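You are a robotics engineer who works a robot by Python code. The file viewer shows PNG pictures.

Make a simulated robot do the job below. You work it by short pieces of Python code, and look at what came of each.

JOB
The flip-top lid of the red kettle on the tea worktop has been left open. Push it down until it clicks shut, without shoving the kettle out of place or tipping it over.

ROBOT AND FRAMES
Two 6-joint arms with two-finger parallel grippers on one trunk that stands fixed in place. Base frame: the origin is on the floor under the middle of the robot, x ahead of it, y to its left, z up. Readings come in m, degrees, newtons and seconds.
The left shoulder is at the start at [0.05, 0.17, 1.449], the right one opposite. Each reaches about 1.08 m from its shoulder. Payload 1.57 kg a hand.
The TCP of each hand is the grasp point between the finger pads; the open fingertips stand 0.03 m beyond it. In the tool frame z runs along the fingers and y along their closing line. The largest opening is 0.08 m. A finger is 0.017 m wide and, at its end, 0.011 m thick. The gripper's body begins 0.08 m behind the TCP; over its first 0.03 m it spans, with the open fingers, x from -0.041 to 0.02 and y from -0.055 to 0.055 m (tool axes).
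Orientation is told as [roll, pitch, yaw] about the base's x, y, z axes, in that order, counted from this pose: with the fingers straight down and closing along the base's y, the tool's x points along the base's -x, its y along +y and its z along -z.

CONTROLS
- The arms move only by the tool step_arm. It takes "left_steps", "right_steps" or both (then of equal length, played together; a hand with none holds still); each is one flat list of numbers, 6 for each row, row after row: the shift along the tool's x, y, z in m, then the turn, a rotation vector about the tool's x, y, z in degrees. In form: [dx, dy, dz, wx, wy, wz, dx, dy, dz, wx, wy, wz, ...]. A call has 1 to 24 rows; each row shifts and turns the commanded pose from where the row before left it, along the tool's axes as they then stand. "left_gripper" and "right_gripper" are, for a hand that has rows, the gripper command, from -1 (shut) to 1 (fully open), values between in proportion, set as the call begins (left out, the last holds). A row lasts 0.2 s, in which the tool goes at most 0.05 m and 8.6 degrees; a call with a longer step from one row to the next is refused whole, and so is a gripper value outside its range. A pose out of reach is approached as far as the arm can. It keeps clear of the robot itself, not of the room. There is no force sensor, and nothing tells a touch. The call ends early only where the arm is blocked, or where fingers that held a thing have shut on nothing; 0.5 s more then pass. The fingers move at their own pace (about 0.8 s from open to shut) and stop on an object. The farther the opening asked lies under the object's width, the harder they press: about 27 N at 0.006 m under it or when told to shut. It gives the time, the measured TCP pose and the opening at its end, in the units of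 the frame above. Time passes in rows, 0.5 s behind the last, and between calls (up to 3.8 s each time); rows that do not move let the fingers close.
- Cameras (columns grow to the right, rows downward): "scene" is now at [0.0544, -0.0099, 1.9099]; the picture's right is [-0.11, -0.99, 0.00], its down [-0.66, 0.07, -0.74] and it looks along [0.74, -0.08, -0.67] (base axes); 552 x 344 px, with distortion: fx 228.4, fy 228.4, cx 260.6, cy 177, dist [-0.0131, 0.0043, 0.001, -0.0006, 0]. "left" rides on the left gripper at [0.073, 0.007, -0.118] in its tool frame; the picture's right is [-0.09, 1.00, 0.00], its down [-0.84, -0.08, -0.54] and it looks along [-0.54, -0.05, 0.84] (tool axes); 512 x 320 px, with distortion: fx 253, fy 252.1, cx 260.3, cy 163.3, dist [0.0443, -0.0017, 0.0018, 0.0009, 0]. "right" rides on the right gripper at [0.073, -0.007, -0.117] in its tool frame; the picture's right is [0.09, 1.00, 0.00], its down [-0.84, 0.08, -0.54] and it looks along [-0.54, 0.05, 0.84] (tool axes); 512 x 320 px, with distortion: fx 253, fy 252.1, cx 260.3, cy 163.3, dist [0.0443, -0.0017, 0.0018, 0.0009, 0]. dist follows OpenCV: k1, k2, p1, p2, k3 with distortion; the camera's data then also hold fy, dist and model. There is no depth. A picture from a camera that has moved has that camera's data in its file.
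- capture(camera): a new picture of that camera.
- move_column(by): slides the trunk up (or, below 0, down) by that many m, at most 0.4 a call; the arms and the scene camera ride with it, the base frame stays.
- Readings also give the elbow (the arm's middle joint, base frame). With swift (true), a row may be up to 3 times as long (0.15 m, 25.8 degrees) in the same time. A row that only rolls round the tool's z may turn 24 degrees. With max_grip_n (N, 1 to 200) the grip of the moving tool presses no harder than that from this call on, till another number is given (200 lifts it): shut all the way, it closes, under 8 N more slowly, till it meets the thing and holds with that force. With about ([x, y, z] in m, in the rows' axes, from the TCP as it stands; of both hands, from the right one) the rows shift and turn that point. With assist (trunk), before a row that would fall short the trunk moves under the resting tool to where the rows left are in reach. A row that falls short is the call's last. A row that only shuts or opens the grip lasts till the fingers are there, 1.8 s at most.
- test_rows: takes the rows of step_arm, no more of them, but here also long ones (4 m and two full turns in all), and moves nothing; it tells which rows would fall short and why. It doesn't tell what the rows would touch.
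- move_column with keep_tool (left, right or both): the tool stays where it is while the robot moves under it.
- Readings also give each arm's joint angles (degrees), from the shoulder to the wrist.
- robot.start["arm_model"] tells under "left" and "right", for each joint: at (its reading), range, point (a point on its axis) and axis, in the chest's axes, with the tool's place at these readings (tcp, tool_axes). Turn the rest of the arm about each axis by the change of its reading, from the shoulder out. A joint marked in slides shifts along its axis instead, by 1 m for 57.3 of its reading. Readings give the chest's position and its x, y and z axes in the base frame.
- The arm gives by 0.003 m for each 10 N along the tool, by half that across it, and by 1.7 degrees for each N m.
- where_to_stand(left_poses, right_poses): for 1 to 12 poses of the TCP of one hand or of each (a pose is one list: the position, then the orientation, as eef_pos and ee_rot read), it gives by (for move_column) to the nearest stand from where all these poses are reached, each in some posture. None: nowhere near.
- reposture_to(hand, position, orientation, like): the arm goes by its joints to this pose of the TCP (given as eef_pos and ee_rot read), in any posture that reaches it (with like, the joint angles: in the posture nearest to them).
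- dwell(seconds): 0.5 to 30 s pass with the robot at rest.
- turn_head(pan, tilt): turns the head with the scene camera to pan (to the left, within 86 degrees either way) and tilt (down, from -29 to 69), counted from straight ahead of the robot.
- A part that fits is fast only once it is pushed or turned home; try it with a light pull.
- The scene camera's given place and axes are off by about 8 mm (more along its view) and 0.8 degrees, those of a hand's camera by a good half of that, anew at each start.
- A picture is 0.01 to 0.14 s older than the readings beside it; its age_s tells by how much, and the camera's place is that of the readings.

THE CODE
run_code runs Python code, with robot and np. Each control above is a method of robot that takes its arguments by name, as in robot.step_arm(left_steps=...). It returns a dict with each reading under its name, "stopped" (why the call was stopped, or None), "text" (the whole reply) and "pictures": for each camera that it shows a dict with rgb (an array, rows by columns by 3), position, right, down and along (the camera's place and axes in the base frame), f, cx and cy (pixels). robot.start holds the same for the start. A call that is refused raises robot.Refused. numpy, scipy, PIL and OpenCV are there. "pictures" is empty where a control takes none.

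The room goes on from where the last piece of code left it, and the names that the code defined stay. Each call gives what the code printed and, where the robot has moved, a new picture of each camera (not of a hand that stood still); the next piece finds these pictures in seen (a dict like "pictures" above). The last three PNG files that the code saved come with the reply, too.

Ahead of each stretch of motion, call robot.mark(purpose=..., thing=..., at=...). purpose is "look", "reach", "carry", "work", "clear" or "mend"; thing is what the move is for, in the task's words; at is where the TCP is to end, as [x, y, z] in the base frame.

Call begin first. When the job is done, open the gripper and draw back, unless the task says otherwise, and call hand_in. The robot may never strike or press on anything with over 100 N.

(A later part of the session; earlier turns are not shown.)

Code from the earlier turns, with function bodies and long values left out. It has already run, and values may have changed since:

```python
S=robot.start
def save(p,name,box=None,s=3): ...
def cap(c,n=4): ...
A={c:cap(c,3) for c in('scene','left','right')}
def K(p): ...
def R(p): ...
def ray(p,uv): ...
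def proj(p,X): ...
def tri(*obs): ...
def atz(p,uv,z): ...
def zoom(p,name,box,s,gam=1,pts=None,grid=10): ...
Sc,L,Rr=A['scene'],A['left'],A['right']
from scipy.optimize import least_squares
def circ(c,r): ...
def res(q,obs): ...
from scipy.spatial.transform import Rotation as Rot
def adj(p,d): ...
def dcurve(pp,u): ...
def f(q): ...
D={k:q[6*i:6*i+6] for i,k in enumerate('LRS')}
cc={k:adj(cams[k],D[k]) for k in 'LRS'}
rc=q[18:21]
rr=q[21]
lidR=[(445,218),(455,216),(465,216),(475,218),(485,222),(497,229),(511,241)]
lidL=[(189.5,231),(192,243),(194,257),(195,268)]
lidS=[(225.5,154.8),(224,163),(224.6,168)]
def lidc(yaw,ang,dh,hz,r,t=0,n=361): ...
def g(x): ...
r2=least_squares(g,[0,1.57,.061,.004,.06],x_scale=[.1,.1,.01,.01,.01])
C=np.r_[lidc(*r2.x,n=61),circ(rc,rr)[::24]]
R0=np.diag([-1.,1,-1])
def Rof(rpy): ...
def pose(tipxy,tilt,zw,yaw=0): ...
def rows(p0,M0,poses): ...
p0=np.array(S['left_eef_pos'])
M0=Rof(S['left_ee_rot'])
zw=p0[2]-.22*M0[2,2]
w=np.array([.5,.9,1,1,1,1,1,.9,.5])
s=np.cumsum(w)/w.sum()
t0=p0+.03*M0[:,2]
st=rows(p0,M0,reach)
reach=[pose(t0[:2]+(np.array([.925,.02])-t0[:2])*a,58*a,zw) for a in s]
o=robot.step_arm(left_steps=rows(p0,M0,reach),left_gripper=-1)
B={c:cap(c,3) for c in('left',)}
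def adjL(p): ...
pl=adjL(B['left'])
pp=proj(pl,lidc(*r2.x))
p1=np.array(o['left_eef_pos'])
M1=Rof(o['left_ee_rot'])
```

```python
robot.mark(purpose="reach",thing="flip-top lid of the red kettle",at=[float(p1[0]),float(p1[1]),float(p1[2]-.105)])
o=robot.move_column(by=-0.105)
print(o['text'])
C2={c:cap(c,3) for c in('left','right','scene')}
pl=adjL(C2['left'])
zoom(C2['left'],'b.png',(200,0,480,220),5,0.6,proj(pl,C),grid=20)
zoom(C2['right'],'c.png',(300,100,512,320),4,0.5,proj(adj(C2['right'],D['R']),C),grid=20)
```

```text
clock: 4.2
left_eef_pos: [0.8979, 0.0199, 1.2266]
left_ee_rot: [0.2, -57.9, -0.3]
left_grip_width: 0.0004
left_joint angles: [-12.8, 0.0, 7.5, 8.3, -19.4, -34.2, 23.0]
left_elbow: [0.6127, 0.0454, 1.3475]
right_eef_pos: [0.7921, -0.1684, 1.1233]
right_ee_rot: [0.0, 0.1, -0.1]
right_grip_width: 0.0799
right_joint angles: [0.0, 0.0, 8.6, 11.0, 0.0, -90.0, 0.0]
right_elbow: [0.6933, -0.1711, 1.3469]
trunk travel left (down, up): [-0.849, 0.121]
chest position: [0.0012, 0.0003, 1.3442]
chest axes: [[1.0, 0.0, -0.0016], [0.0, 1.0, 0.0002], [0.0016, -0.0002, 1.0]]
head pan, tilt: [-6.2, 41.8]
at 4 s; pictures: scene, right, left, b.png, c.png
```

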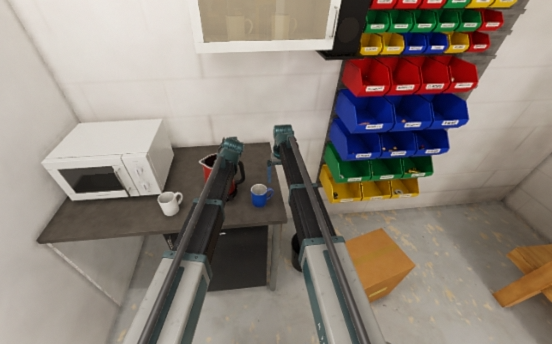

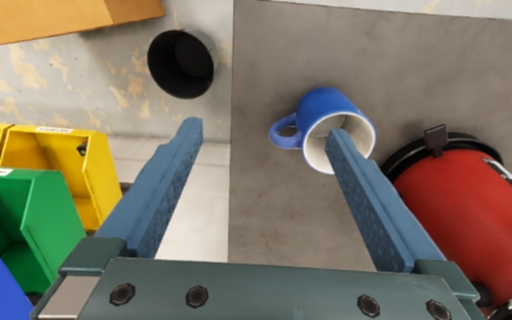

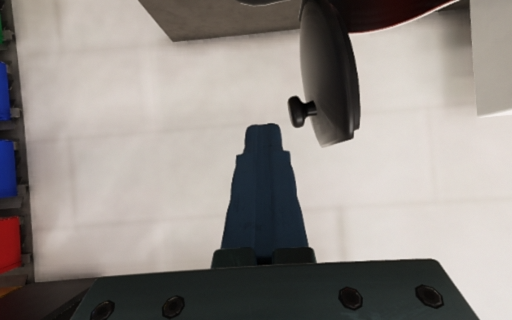

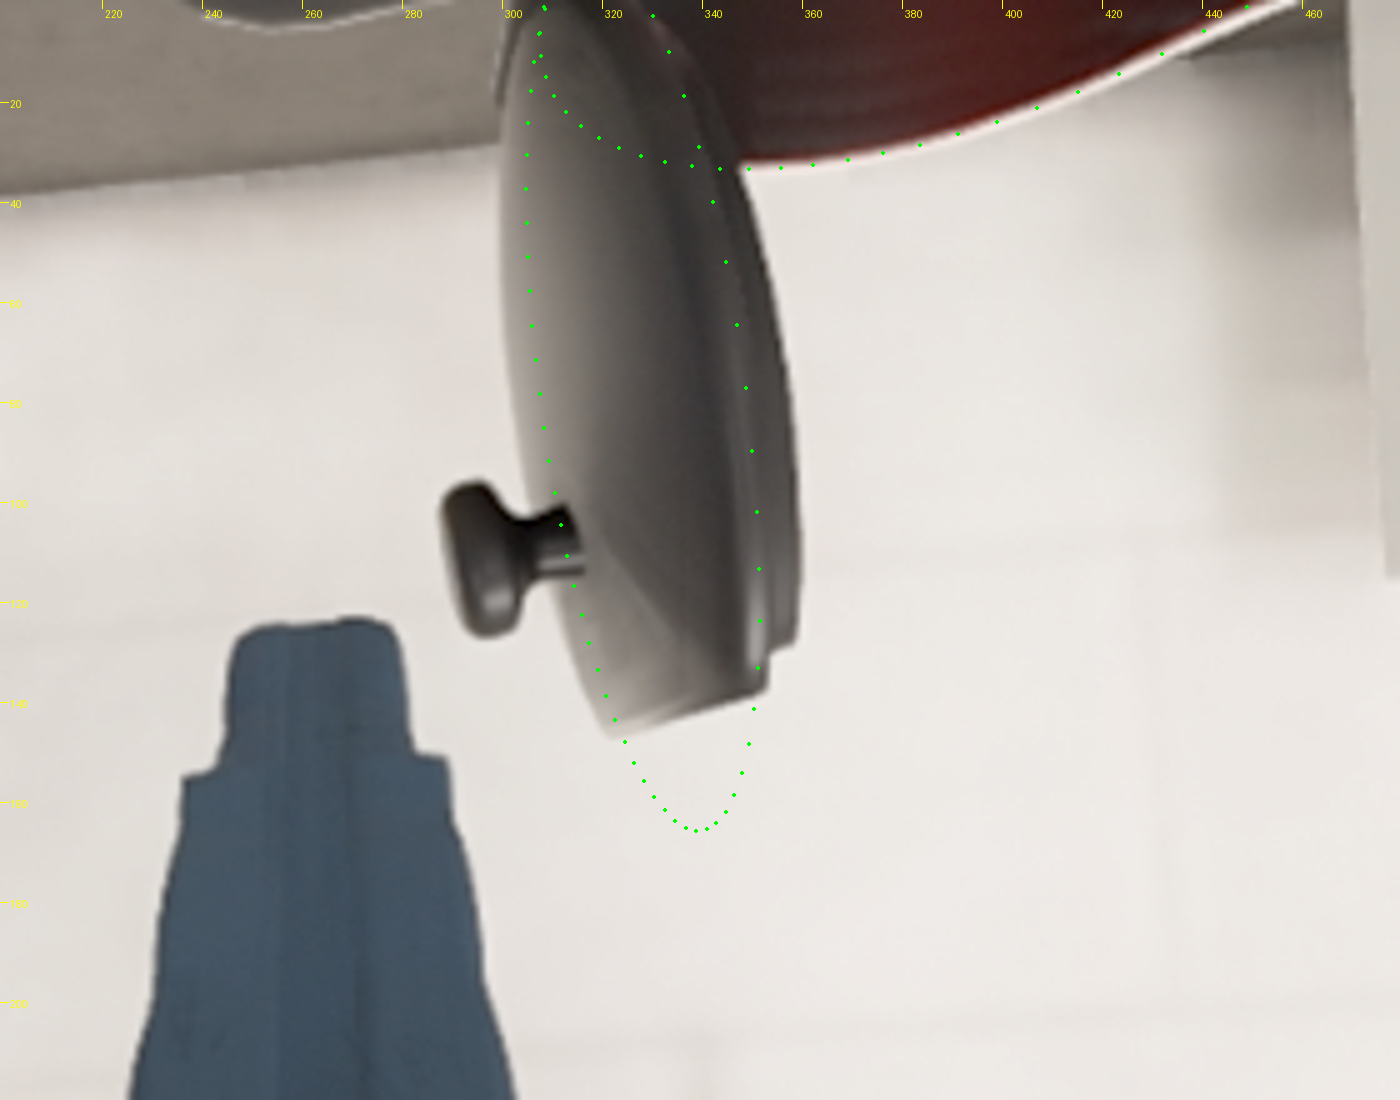

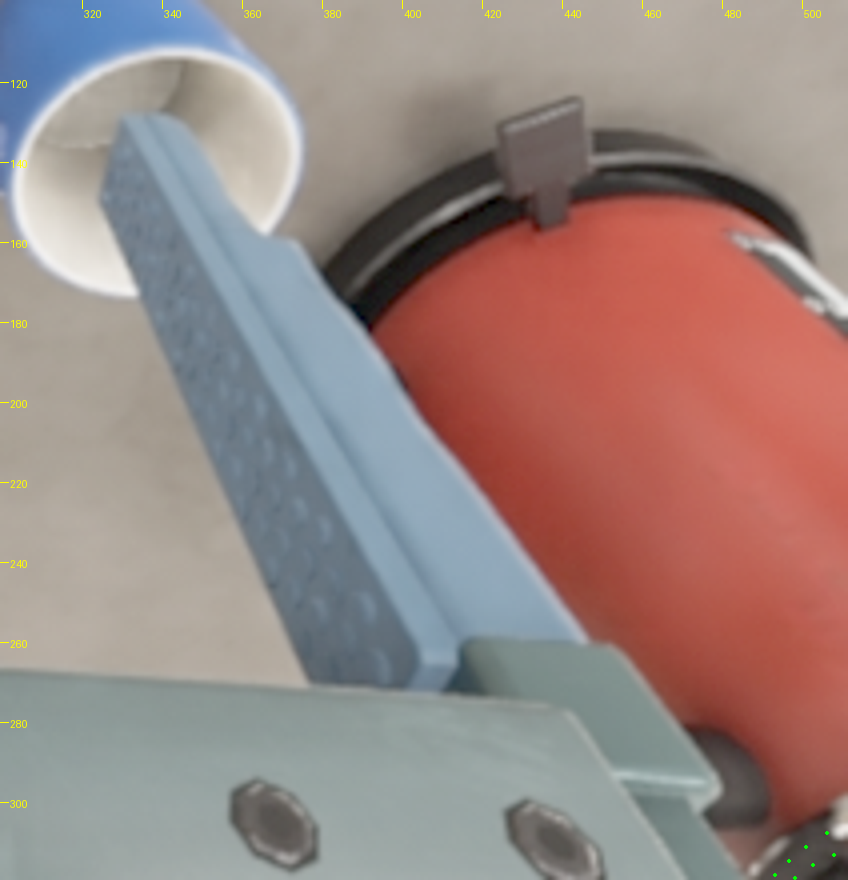

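```python
pB=adjL(B['left'])
print('far corner',tri((pl,(322,146.8)),(pB,(313.5,31))),tri((pl,(322,146.8)),(cc['S'],(225.5,154.8))))
print('knob',tri((pl,(295.5,111)),(cc['S'],(230.8,163))))
print('knob base',tri((pl,(313,107)),(cc['R'],(476,284))))
def atx(p,uv,x):
    o_,d=ray(p,uv);return (o_+d*(x-o_[0])/d[0]).round(4)
for n,u,x in(('knob top',(289,112),.95),('knob lo',(294,95.5),.95),('knob hi',(297,127),.95),('knob base',(313,107),.95),('near corner',(352.5,137.5),.912),('near edge',(349.5,85),.891),('near edge top',(345,85),.891),('skirt',(357,85),.894)):
    print(n,atx(pl,u,x))
p2=np.array(o['left_eef_pos']);M2=Rof(o['left_ee_rot']);zw2=p2[2]-.22*M2[2,2];print(zw2,p2+.03*M2[:,2])
print('tip seen',atx(pl,(262,123),(p2+M2@np.array([.0085,0,.03]))[0]),p2+M2@np.array([.0085,0,.03]))
```

```text
far corner (array([0.9912091 , 0.07202486, 1.21711548]), [array([ 1. , -0.1]), array([-1. ,  0.2])]) (array([0.98549151, 0.06990141, 1.21736383]), [array([-0.2,  0. ]), array([-0.,  0.])])
knob (array([0.95153599, 0.04596709, 1.18996956]), [array([ 0.1, -0. ]), array([0., 0.])])
knob base (array([0.94550389, 0.05804488, 1.18936866]), [array([-0.,  0.]), array([ 0., -0.])])
knob top [0.95   0.0408 1.1906]
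knob lo [0.95   0.0454 1.1786]
knob hi [0.95   0.0459 1.2023]
knob base [0.95   0.0588 1.1885]
near corner [0.912  0.074  1.2161]
near edge [0.891  0.0678 1.1906]
near edge top [0.891  0.0656 1.1904]
skirt [0.894  0.0725 1.1902]
1.343506975252339 [0.9233137  0.01987165 1.21065814]
tip seen [0.9188 0.021  1.2018] [0.91879688 0.0198953  1.2034576 ]
at 4 s; pictures: none, as the robot has not moved
```

```python
from scipy.optimize import brentq
H=np.array([.060,1.1145])
def tilt_for(zlow,zw): return brentq(lambda t: zw-.25*np.cos(np.radians(t))-.0085*np.sin(np.radians(t))-zlow,3,88)
way=[(.029,1.2025),(.043,1.1995)]
for ph,sr in zip((80,70,60,50,40,30,21,13,7,3,0),np.linspace(.082,.089,11)):
    a=np.radians(ph);c=H+sr*np.array([np.cos(a),np.sin(a)])+.0065*np.array([-np.sin(a),np.cos(a)])
    way.append((c[0]-.010,c[1]))
way+=[(way[-1][0],1.118),(way[-1][0],1.116)]
arc=[pose((.923,y),tilt_for(z,zw2),zw2) for y,z in way]
st=rows(p2,M2,arc);print(np.round(way,4),np.round(st,3).reshape(-1,6))
t=robot.test_rows(left_steps=st)['text'];print(t)
if 'every row' in t:
    robot.mark(purpose="work",thing="flip-top lid of the red kettle",at=[float(x) for x in arc[-1][0]])
    o=robot.step_arm(left_steps=st)
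    print(o['text'],arc[-1][0],tilt_for(1.116,zw2))
    E={c:cap(c,3) for c in('left','right','scene')}
    pe=adjL(E['left'])
    zoom(E['left'],'b.png',(130,20,400,220),5,0.6,proj(pe,circ(rc,rr)[::24]),grid=20)
    zoom(E['right'],'c.png',(300,100,512,320),4,0.5,grid=20)
```

```text
[[0.029  1.2025]
 [0.043  1.1995]
 [0.0578 1.1964]
 [0.0722 1.1944]
 [0.0861 1.19  ]
 [0.0991 1.1831]
 [0.1108 1.174 ]
 [0.1208 1.1629]
 [0.1281 1.1515]
 [0.1332 1.1404]
 [0.1362 1.1316]
 [0.1378 1.1256]
 [0.139  1.121 ]
 [0.139  1.118 ]
 [0.139  1.116 ]] [[ 1.000e-03  9.000e-03  0.000e+00 -5.400e-02  2.650e-01 -1.600e-01]
 [ 2.000e-03  1.400e-02  2.000e-03  0.000e+00  8.360e-01  0.000e+00]
 [ 2.000e-03  1.500e-02  2.000e-03  0.000e+00  8.780e-01  0.000e+00]
 [ 1.000e-03  1.400e-02  1.000e-03  0.000e+00  5.530e-01  0.000e+00]
 [ 3.000e-03  1.400e-02  3.000e-03  0.000e+00  1.283e+00  0.000e+00]
 [ 5.000e-03  1.300e-02  4.000e-03  0.000e+00  2.023e+00  0.000e+00]
 [ 6.000e-03  1.200e-02  6.000e-03  0.000e+00  2.778e+00  0.000e+00]
 [ 7.000e-03  1.000e-02  8.000e-03  0.000e+00  3.565e+00  0.000e+00]
 [ 6.000e-03  7.000e-03  8.000e-03  0.000e+00  3.924e+00  0.000e+00]
 [ 6.000e-03  5.000e-03  9.000e-03  0.000e+00  4.143e+00  0.000e+00]
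 [ 4.000e-03  3.000e-03  7.000e-03  0.000e+00  3.595e+00  0.000e+00]
 [ 2.000e-03  2.000e-03  5.000e-03  0.000e+00  2.694e+00  0.000e+00]
 [ 1.000e-03  1.000e-03  4.000e-03  0.000e+00  2.228e+00  0.000e+00]
 [ 1.000e-03  0.000e+00  3.000e-03  0.000e+00  1.545e+00  0.000e+00]
 [ 0.000e+00  0.000e+00  2.000e-03  0.000e+00  1.080e+00  0.000e+00]]
every row is in reach
clock: 7.4
left_eef_pos: [0.9074, 0.1398, 1.1498]
left_ee_rot: [0.1, -27.4, 0.0]
left_grip_width: 0.0004
left_joint angles: [-2.3, 0.0, 9.8, 10.7, -1.1, -62.6, 2.5]
left_elbow: [0.706, 0.143, 1.3432]
right_eef_pos: [0.7922, -0.1702, 1.124]
right_ee_rot: [0.0, 0.0, -0.1]
right_grip_width: 0.0799
right_joint angles: [0.0, 0.0, 8.6, 11.0, 0.0, -90.1, 0.0]
right_elbow: [0.6915, -0.168, 1.3462]
left joints allow a turn about the tool's z of: [170.0, -170.0]
trunk travel left (down, up): [-0.849, 0.121]
chest position: [-0.0003, -0.0002, 1.3453]
chest axes: [[1.0, 0.0, 0.0004], [0.0, 1.0, 0.0004], [-0.0004, -0.0004, 1.0]]
head pan, tilt: [-6.2, 41.8] [0.90960908 0.139      1.14663964] 26.51063459852599
at 7 s; pictures: scene, left, b.png, c.png
```

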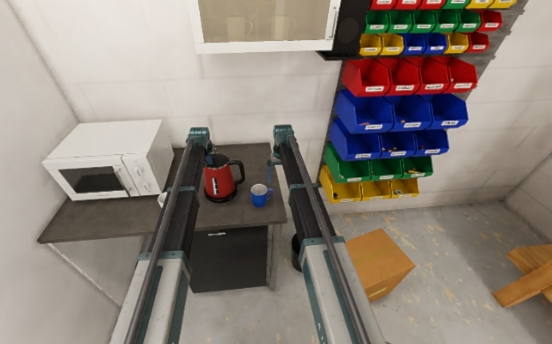

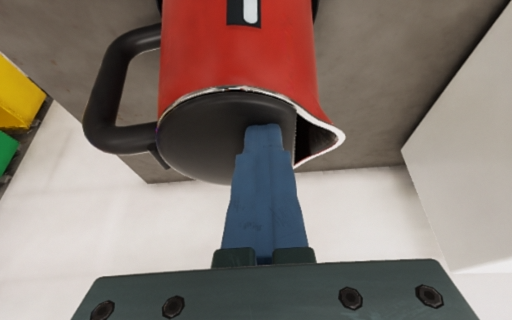

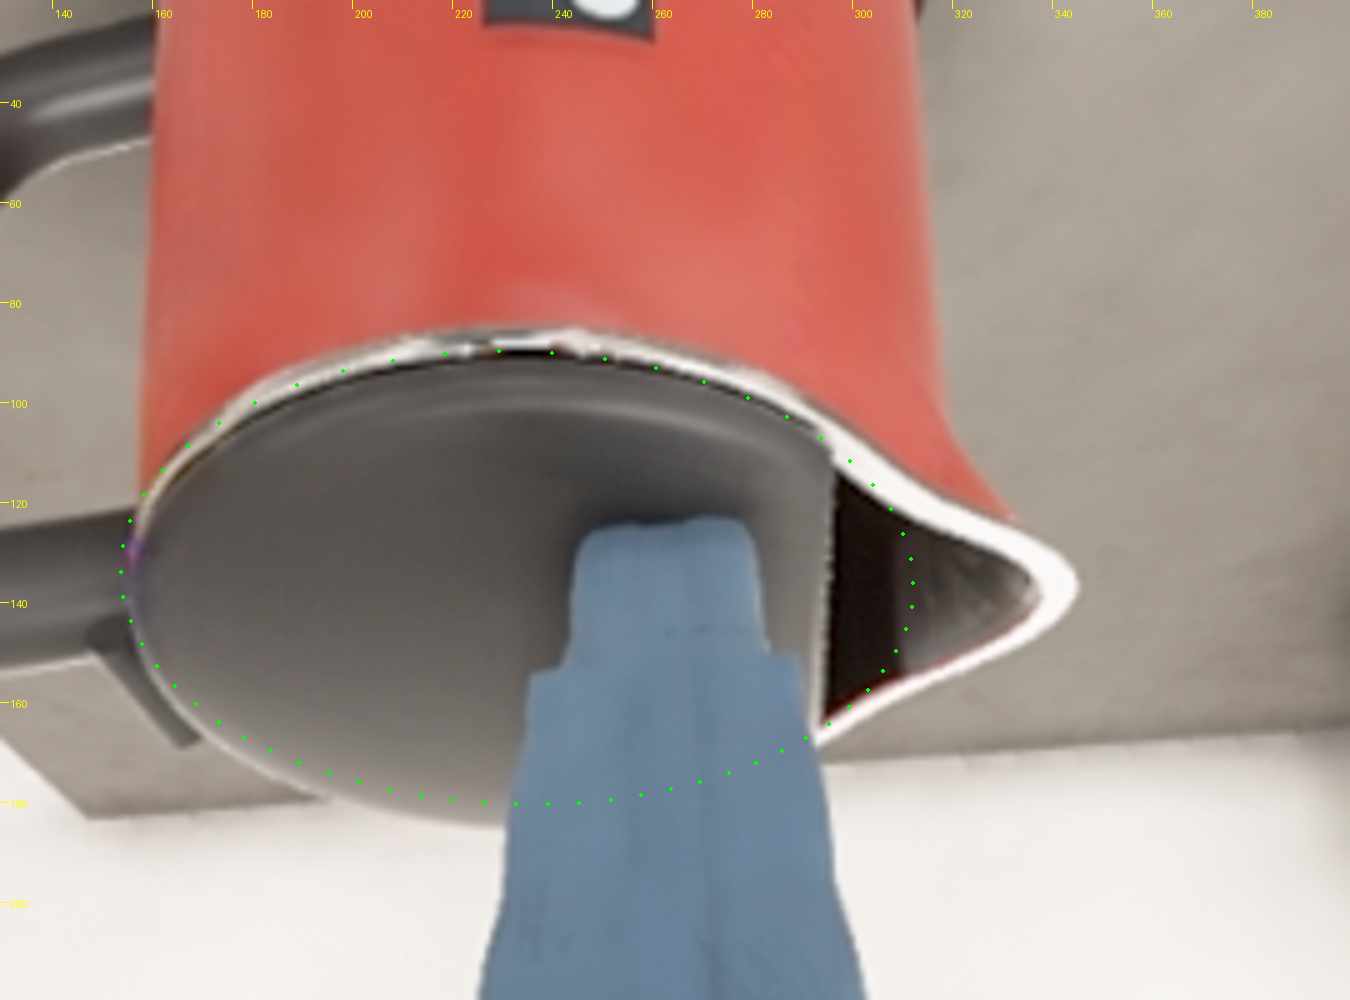

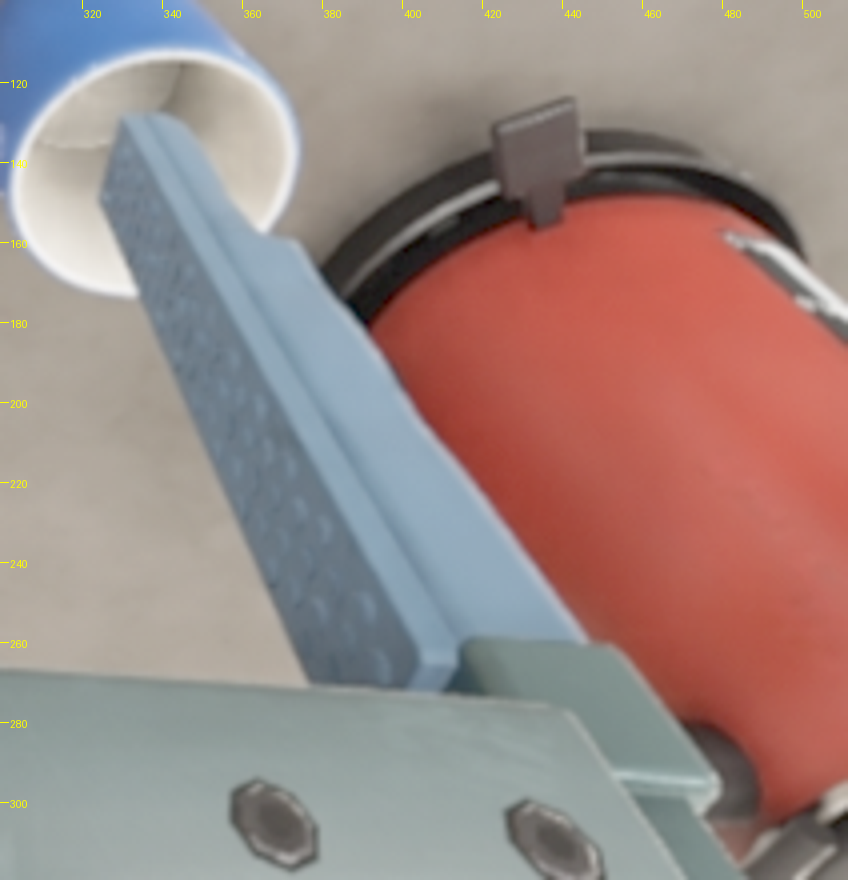

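```python
pc,Mc=arc[-1]
pr=[pose((.923,.139),tilt_for(z,zw2),zw2) for z in(1.114,1.112)]
st=rows(pc,Mc,pr)
t=robot.test_rows(left_steps=st)['text'];print(t)
if 'every row' in t:
    robot.mark(purpose="work",thing="flip-top lid of the red kettle",at=[float(x) for x in pr[-1][0]])
    o=robot.step_arm(left_steps=st)
    print(o['text'],pr[-1][0],tilt_for(1.112,zw2))
    F={c:cap(c,3) for c in('left','right')}
    zoom(F['left'],'b.png',(130,20,400,220),5,0.6,proj(adjL(F['left']),circ(rc,rr)[::24]),grid=20)
    zoom(F['right'],'c.png',(300,100,512,320),4,0.5,grid=20)
```

```text
every row is in reach
clock: 8.4
left_eef_pos: [0.9074, 0.1398, 1.1497]
left_ee_rot: [0.1, -27.3, 0.0]
left_grip_width: 0.0004
left_joint angles: [-2.3, 0.0, 9.9, 10.7, -1.2, -62.8, 2.6]
left_elbow: [0.7081, 0.1445, 1.3443]
right_eef_pos: [0.7917, -0.1695, 1.1243]
right_ee_rot: [0.0, 0.0, -0.1]
right_grip_width: 0.0799
right_joint angles: [0.0, 0.0, 8.6, 11.0, 0.0, -90.1, 0.0]
right_elbow: [0.6912, -0.1691, 1.3468]
left joints allow a turn about the tool's z of: [170.0, -170.0]
trunk travel left (down, up): [-0.85, 0.12]
chest position: [-0.0025, -0.0013, 1.3435]
chest axes: [[1.0, -0.0001, 0.0012], [0.0001, 1.0, 0.0005], [-0.0012, -0.0005, 1.0]]
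head pan, tilt: [-6.2, 41.8]
stopped in row 2 (left hand): the arm was blocked; the commanded pose is now the measured one [0.91070017 0.139      1.14284759] 24.204475185001282
at 8 s; pictures: scene, b.png, c.png
```

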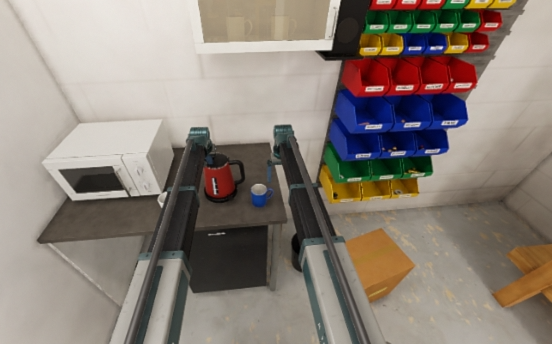

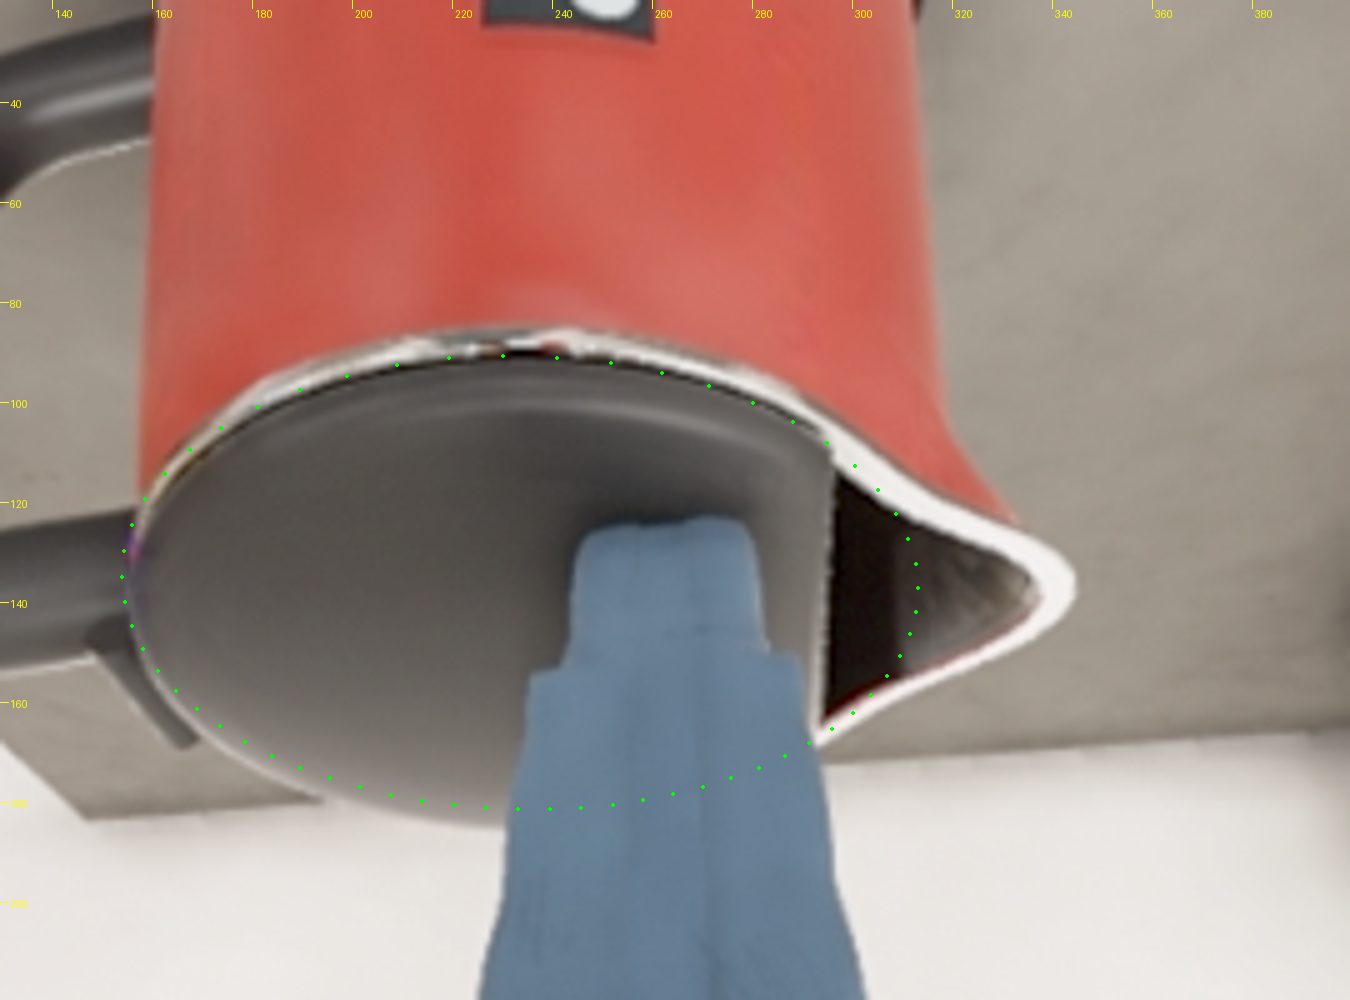

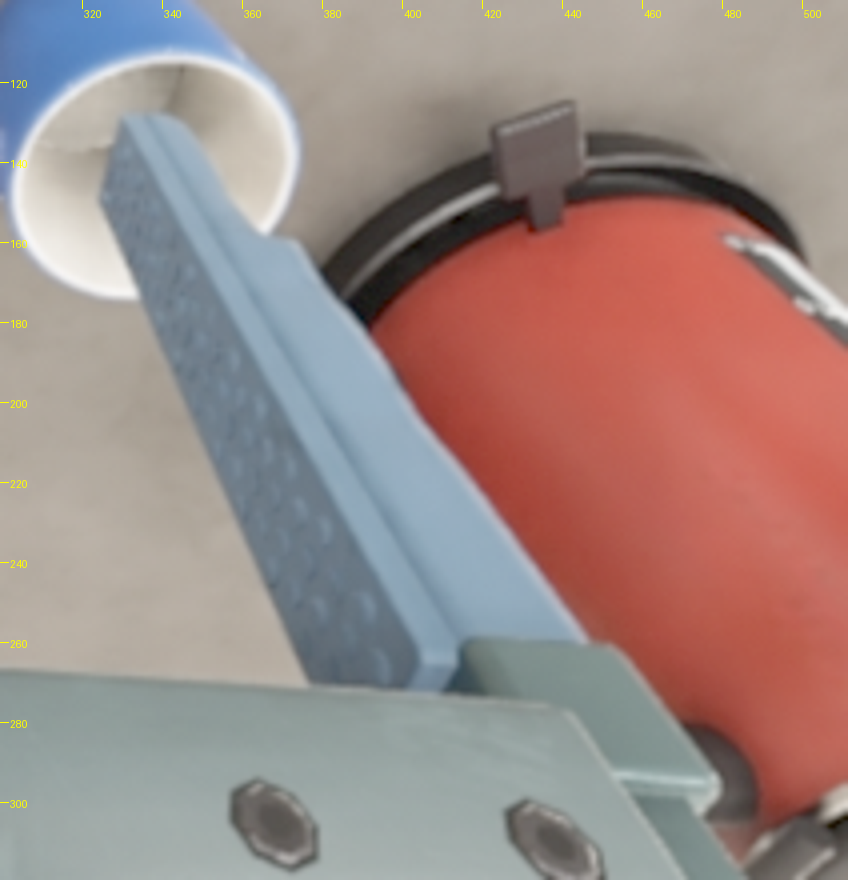

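```python
p3=np.array(o['left_eef_pos']);M3=Rof(o['left_ee_rot']);zw3=p3[2]-.22*M3[2,2];t3=p3+.03*M3[:,2];print(zw3,t3)
up=[pose((t3[0]-dx,t3[1]),tl,zw3) for dx,tl in((0,30.5),(.002,35.5),(.006,39))]
st=rows(p3,M3,up)
t=robot.test_rows(left_steps=st)['text'];print(t)
if 'every row' in t:
    robot.mark(purpose="clear",thing="flip-top lid of the red kettle",at=[float(x) for x in up[-1][0]])
    o=robot.step_arm(left_steps=st)
    print(o['text'],up[-1][0])
    G={c:cap(c,3) for c in('left','right')}
    zoom(G['left'],'b.png',(130,0,400,200),5,0.6,proj(adjL(G['left']),circ(rc,rr)[::24]),grid=20)
    zoom(G['right'],'c.png',(300,100,512,320),4,0.5,grid=20)
```

```text
1.345195493427047 [0.92115947 0.13985236 1.12304152]
every row is in reach
clock: 9.6
left_eef_pos: [0.9019, 0.1398, 1.1703]
left_ee_rot: [-0.3, -38.2, 0.1]
left_grip_width: 0.0004
left_joint angles: [-2.4, 0.0, 8.6, 9.4, -1.6, -51.7, 3.0]
left_elbow: [0.6648, 0.1431, 1.3459]
right_eef_pos: [0.7932, -0.1685, 1.1229]
right_ee_rot: [0.0, 0.1, -0.1]
right_grip_width: 0.0799
right_joint angles: [0.0, 0.0, 8.6, 11.0, 0.0, -90.0, 0.0]
right_elbow: [0.6912, -0.1691, 1.3468]
left joints allow a turn about the tool's z of: [170.0, -170.0]
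trunk travel left (down, up): [-0.85, 0.12]
chest position: [0.0012, 0.0005, 1.3445]
chest axes: [[1.0, 0.0, -0.0017], [0.0, 1.0, 0.0], [0.0017, 0.0, 1.0]]
head pan, tilt: [-6.2, 41.8] [0.89627985 0.13985236 1.17422338]
at 10 s; pictures: scene, left, b.png, c.png
```

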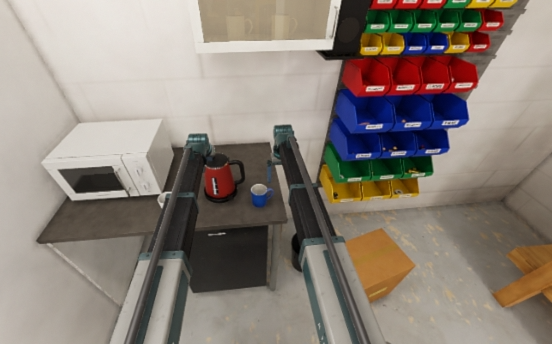

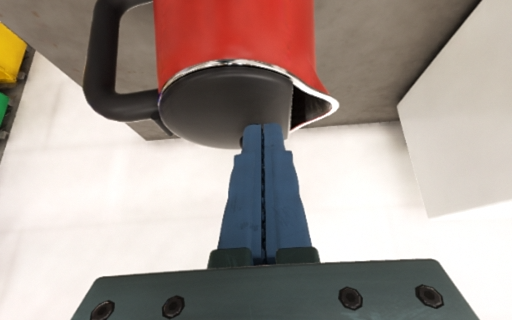

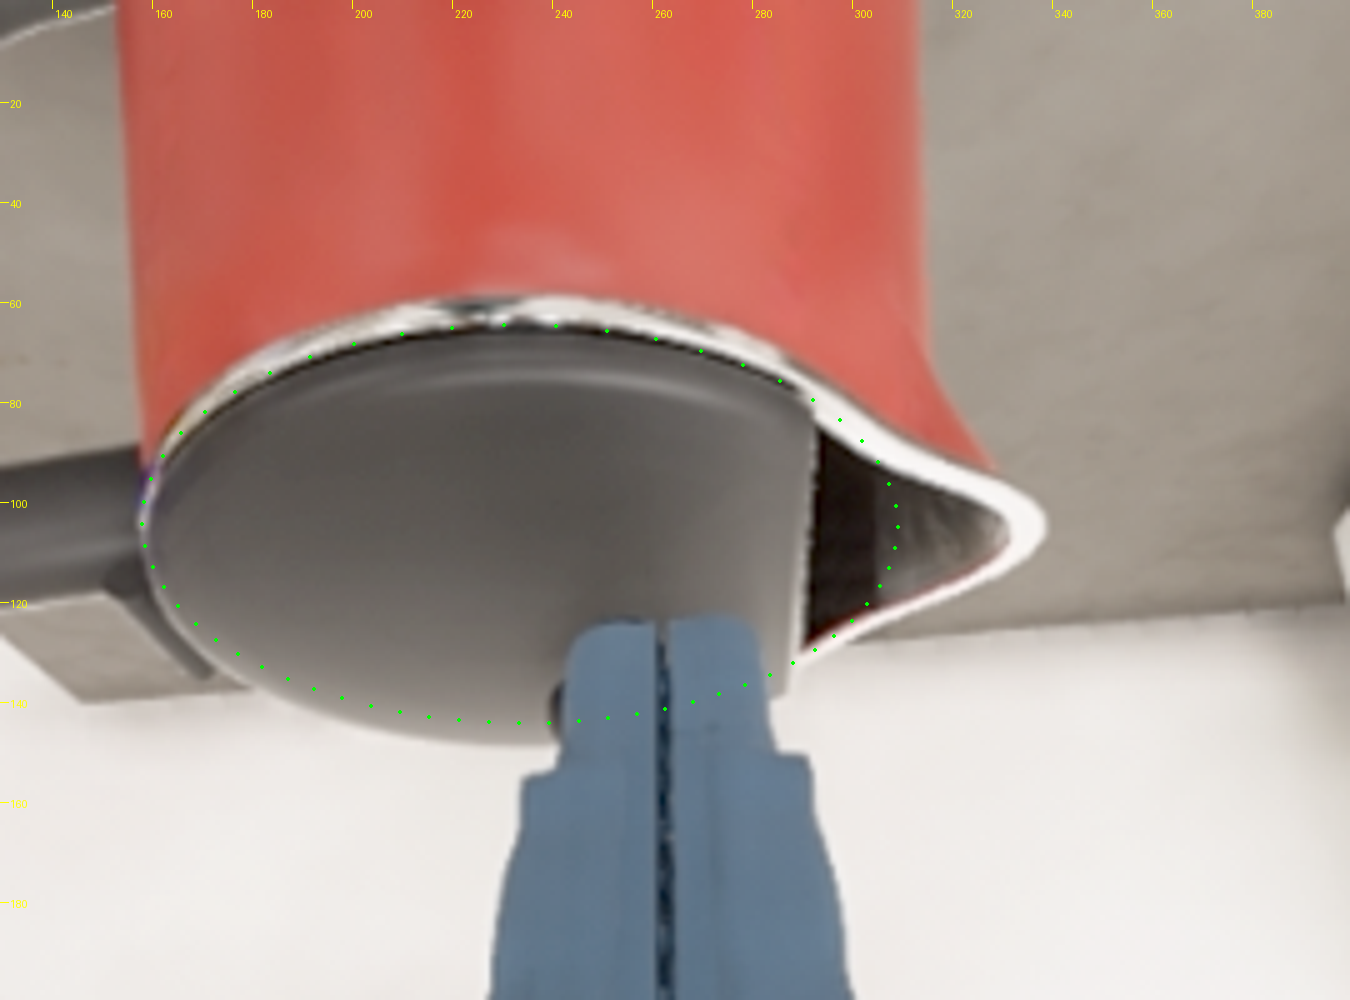

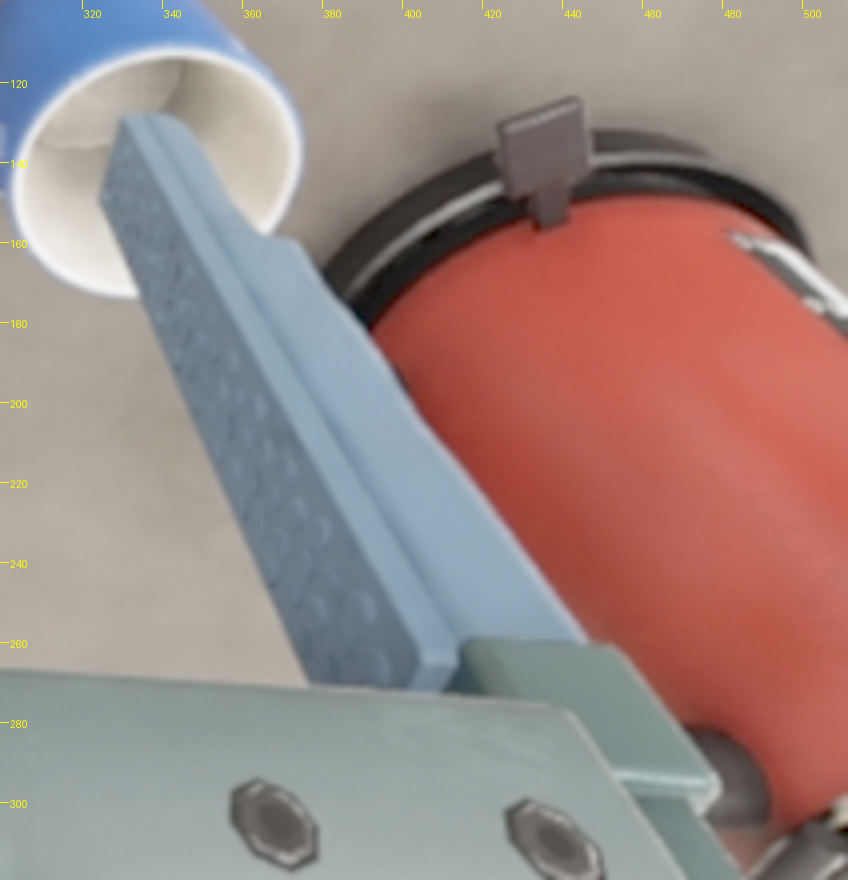

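```python
p4=np.array(o['left_eef_pos']);M4=Rof(o['left_ee_rot']);zw4=p4[2]-.22*M4[2,2];t4=p4+.03*M4[:,2]
back=[pose((t4[0]-dx,t4[1]),tl,zw4) for dx,tl in((.015,40),(.045,42),(.08,43.5),(.11,44.5),(.125,45))]
st=rows(p4,M4,back)
t=robot.test_rows(left_steps=st)['text'];print(t)
if 'every row' in t:
    robot.mark(purpose="clear",thing="red kettle",at=[float(x) for x in back[-1][0]])
    o=robot.step_arm(left_steps=st,left_gripper=1)
    print(o['text'])
    Z={c:cap(c,3) for c in('left','right','scene')}
    zoom(Z['left'],'b.png',(150,0,350,160),6,0.6,proj(adjL(Z['left']),circ(rc,rr)[::24]),grid=20)
    zoom(Z['scene'],'a.png',(185,135,285,220),9,0.6)
    print('right cam change',np.abs(Z['right']['rgb'].astype(float)-C2['right']['rgb'])[110:270,380:].mean())
```

```text
every row is in reach
clock: 11.2
left_eef_pos: [0.7728, 0.1375, 1.1864]
left_ee_rot: [0.2, -44.9, -0.3]
left_grip_width: 0.08
left_joint angles: [-3.4, 0.0, 4.4, 5.1, -3.6, -45.1, 4.8]
left_elbow: [0.5146, 0.1425, 1.3459]
right_eef_pos: [0.7933, -0.1685, 1.1231]
right_ee_rot: [0.0, 0.1, -0.1]
right_grip_width: 0.0799
right_joint angles: [0.0, 0.0, 8.6, 11.0, 0.0, -90.0, 0.0]
right_elbow: [0.6912, -0.1691, 1.3468]
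left joints allow a turn about the tool's z of: [170.0, -160.0]
trunk travel left (down, up): [-0.85, 0.12]
chest position: [0.001, 0.0004, 1.3446]
chest axes: [[1.0, 0.0, -0.0016], [0.0, 1.0, 0.0], [0.0016, 0.0, 1.0]]
head pan, tilt: [-6.2, 41.8]
right cam change 3.782986111111111
at 11 s; pictures: scene, left, b.png, a.png
```

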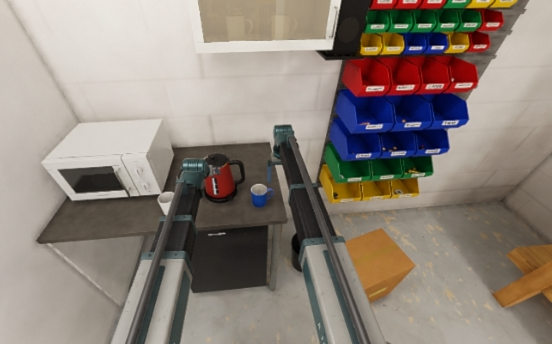

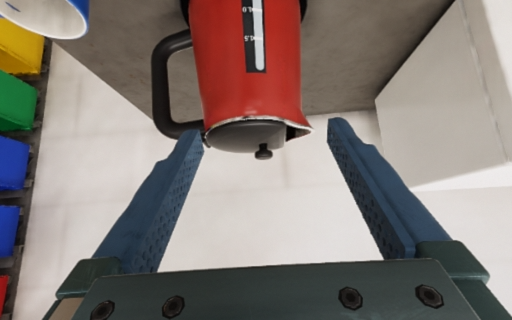

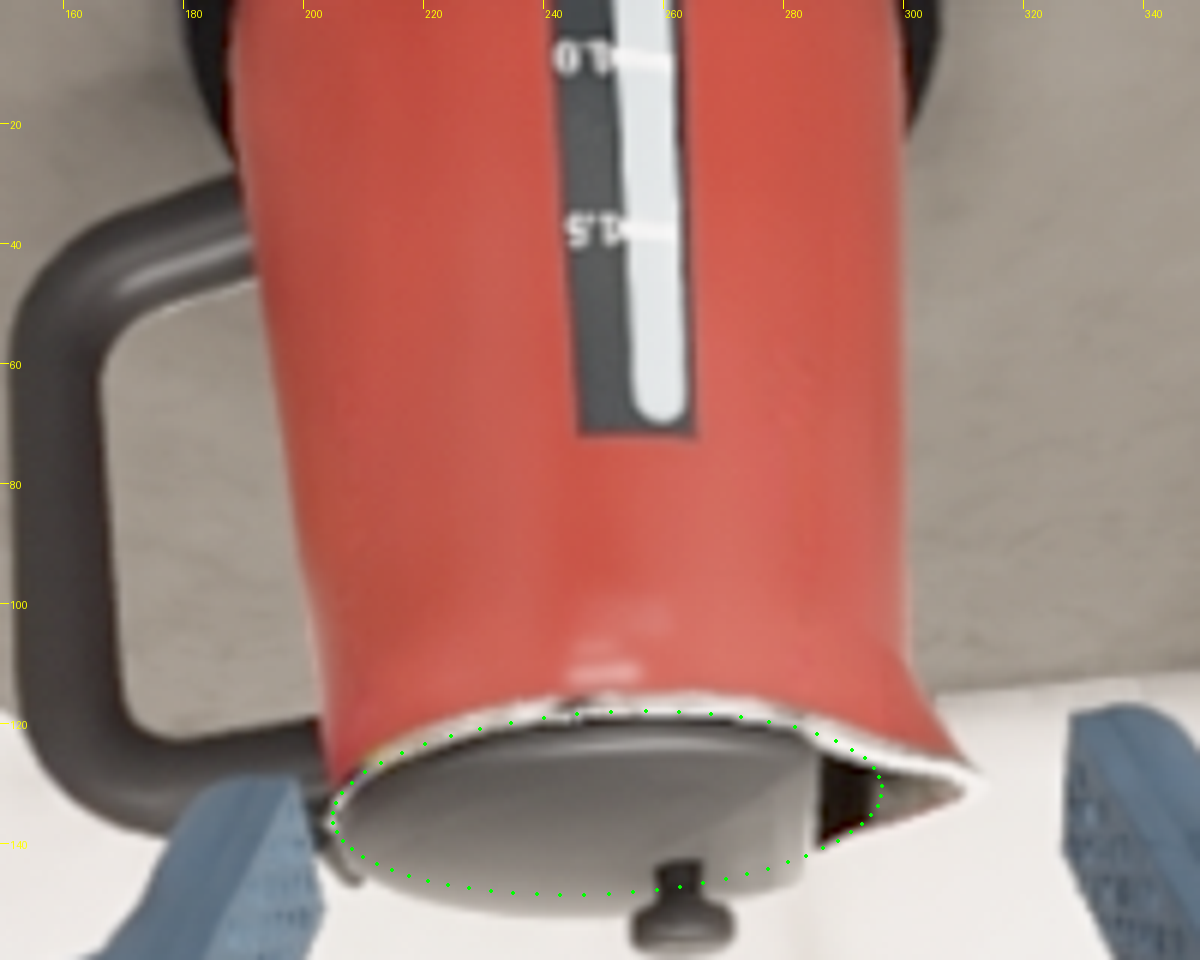

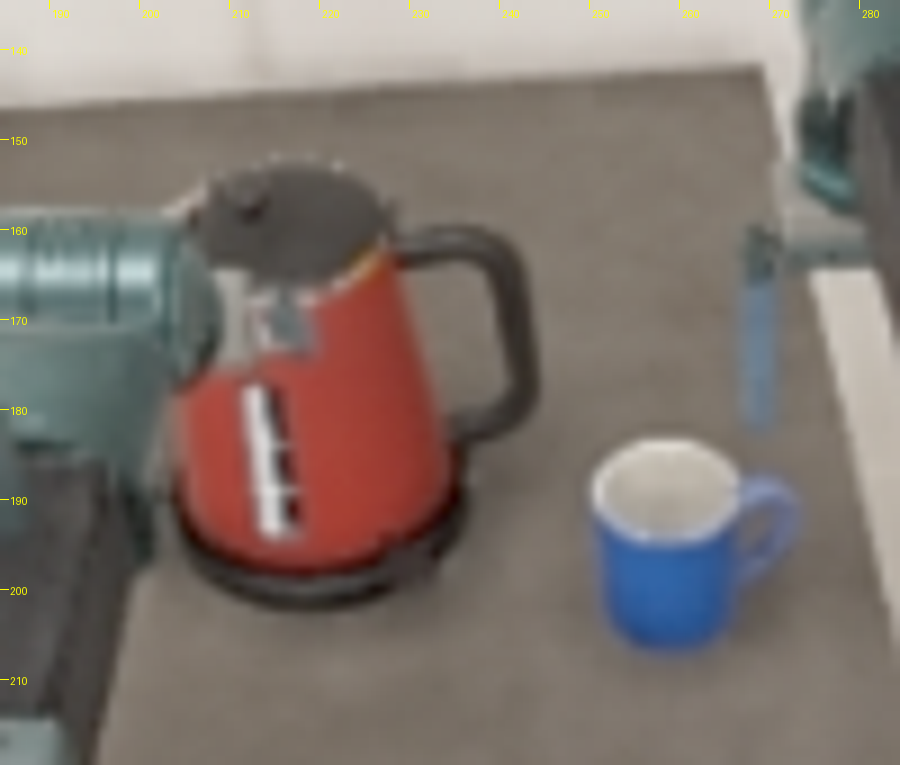

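Request:
hand_in()

```text
Handed in.
```

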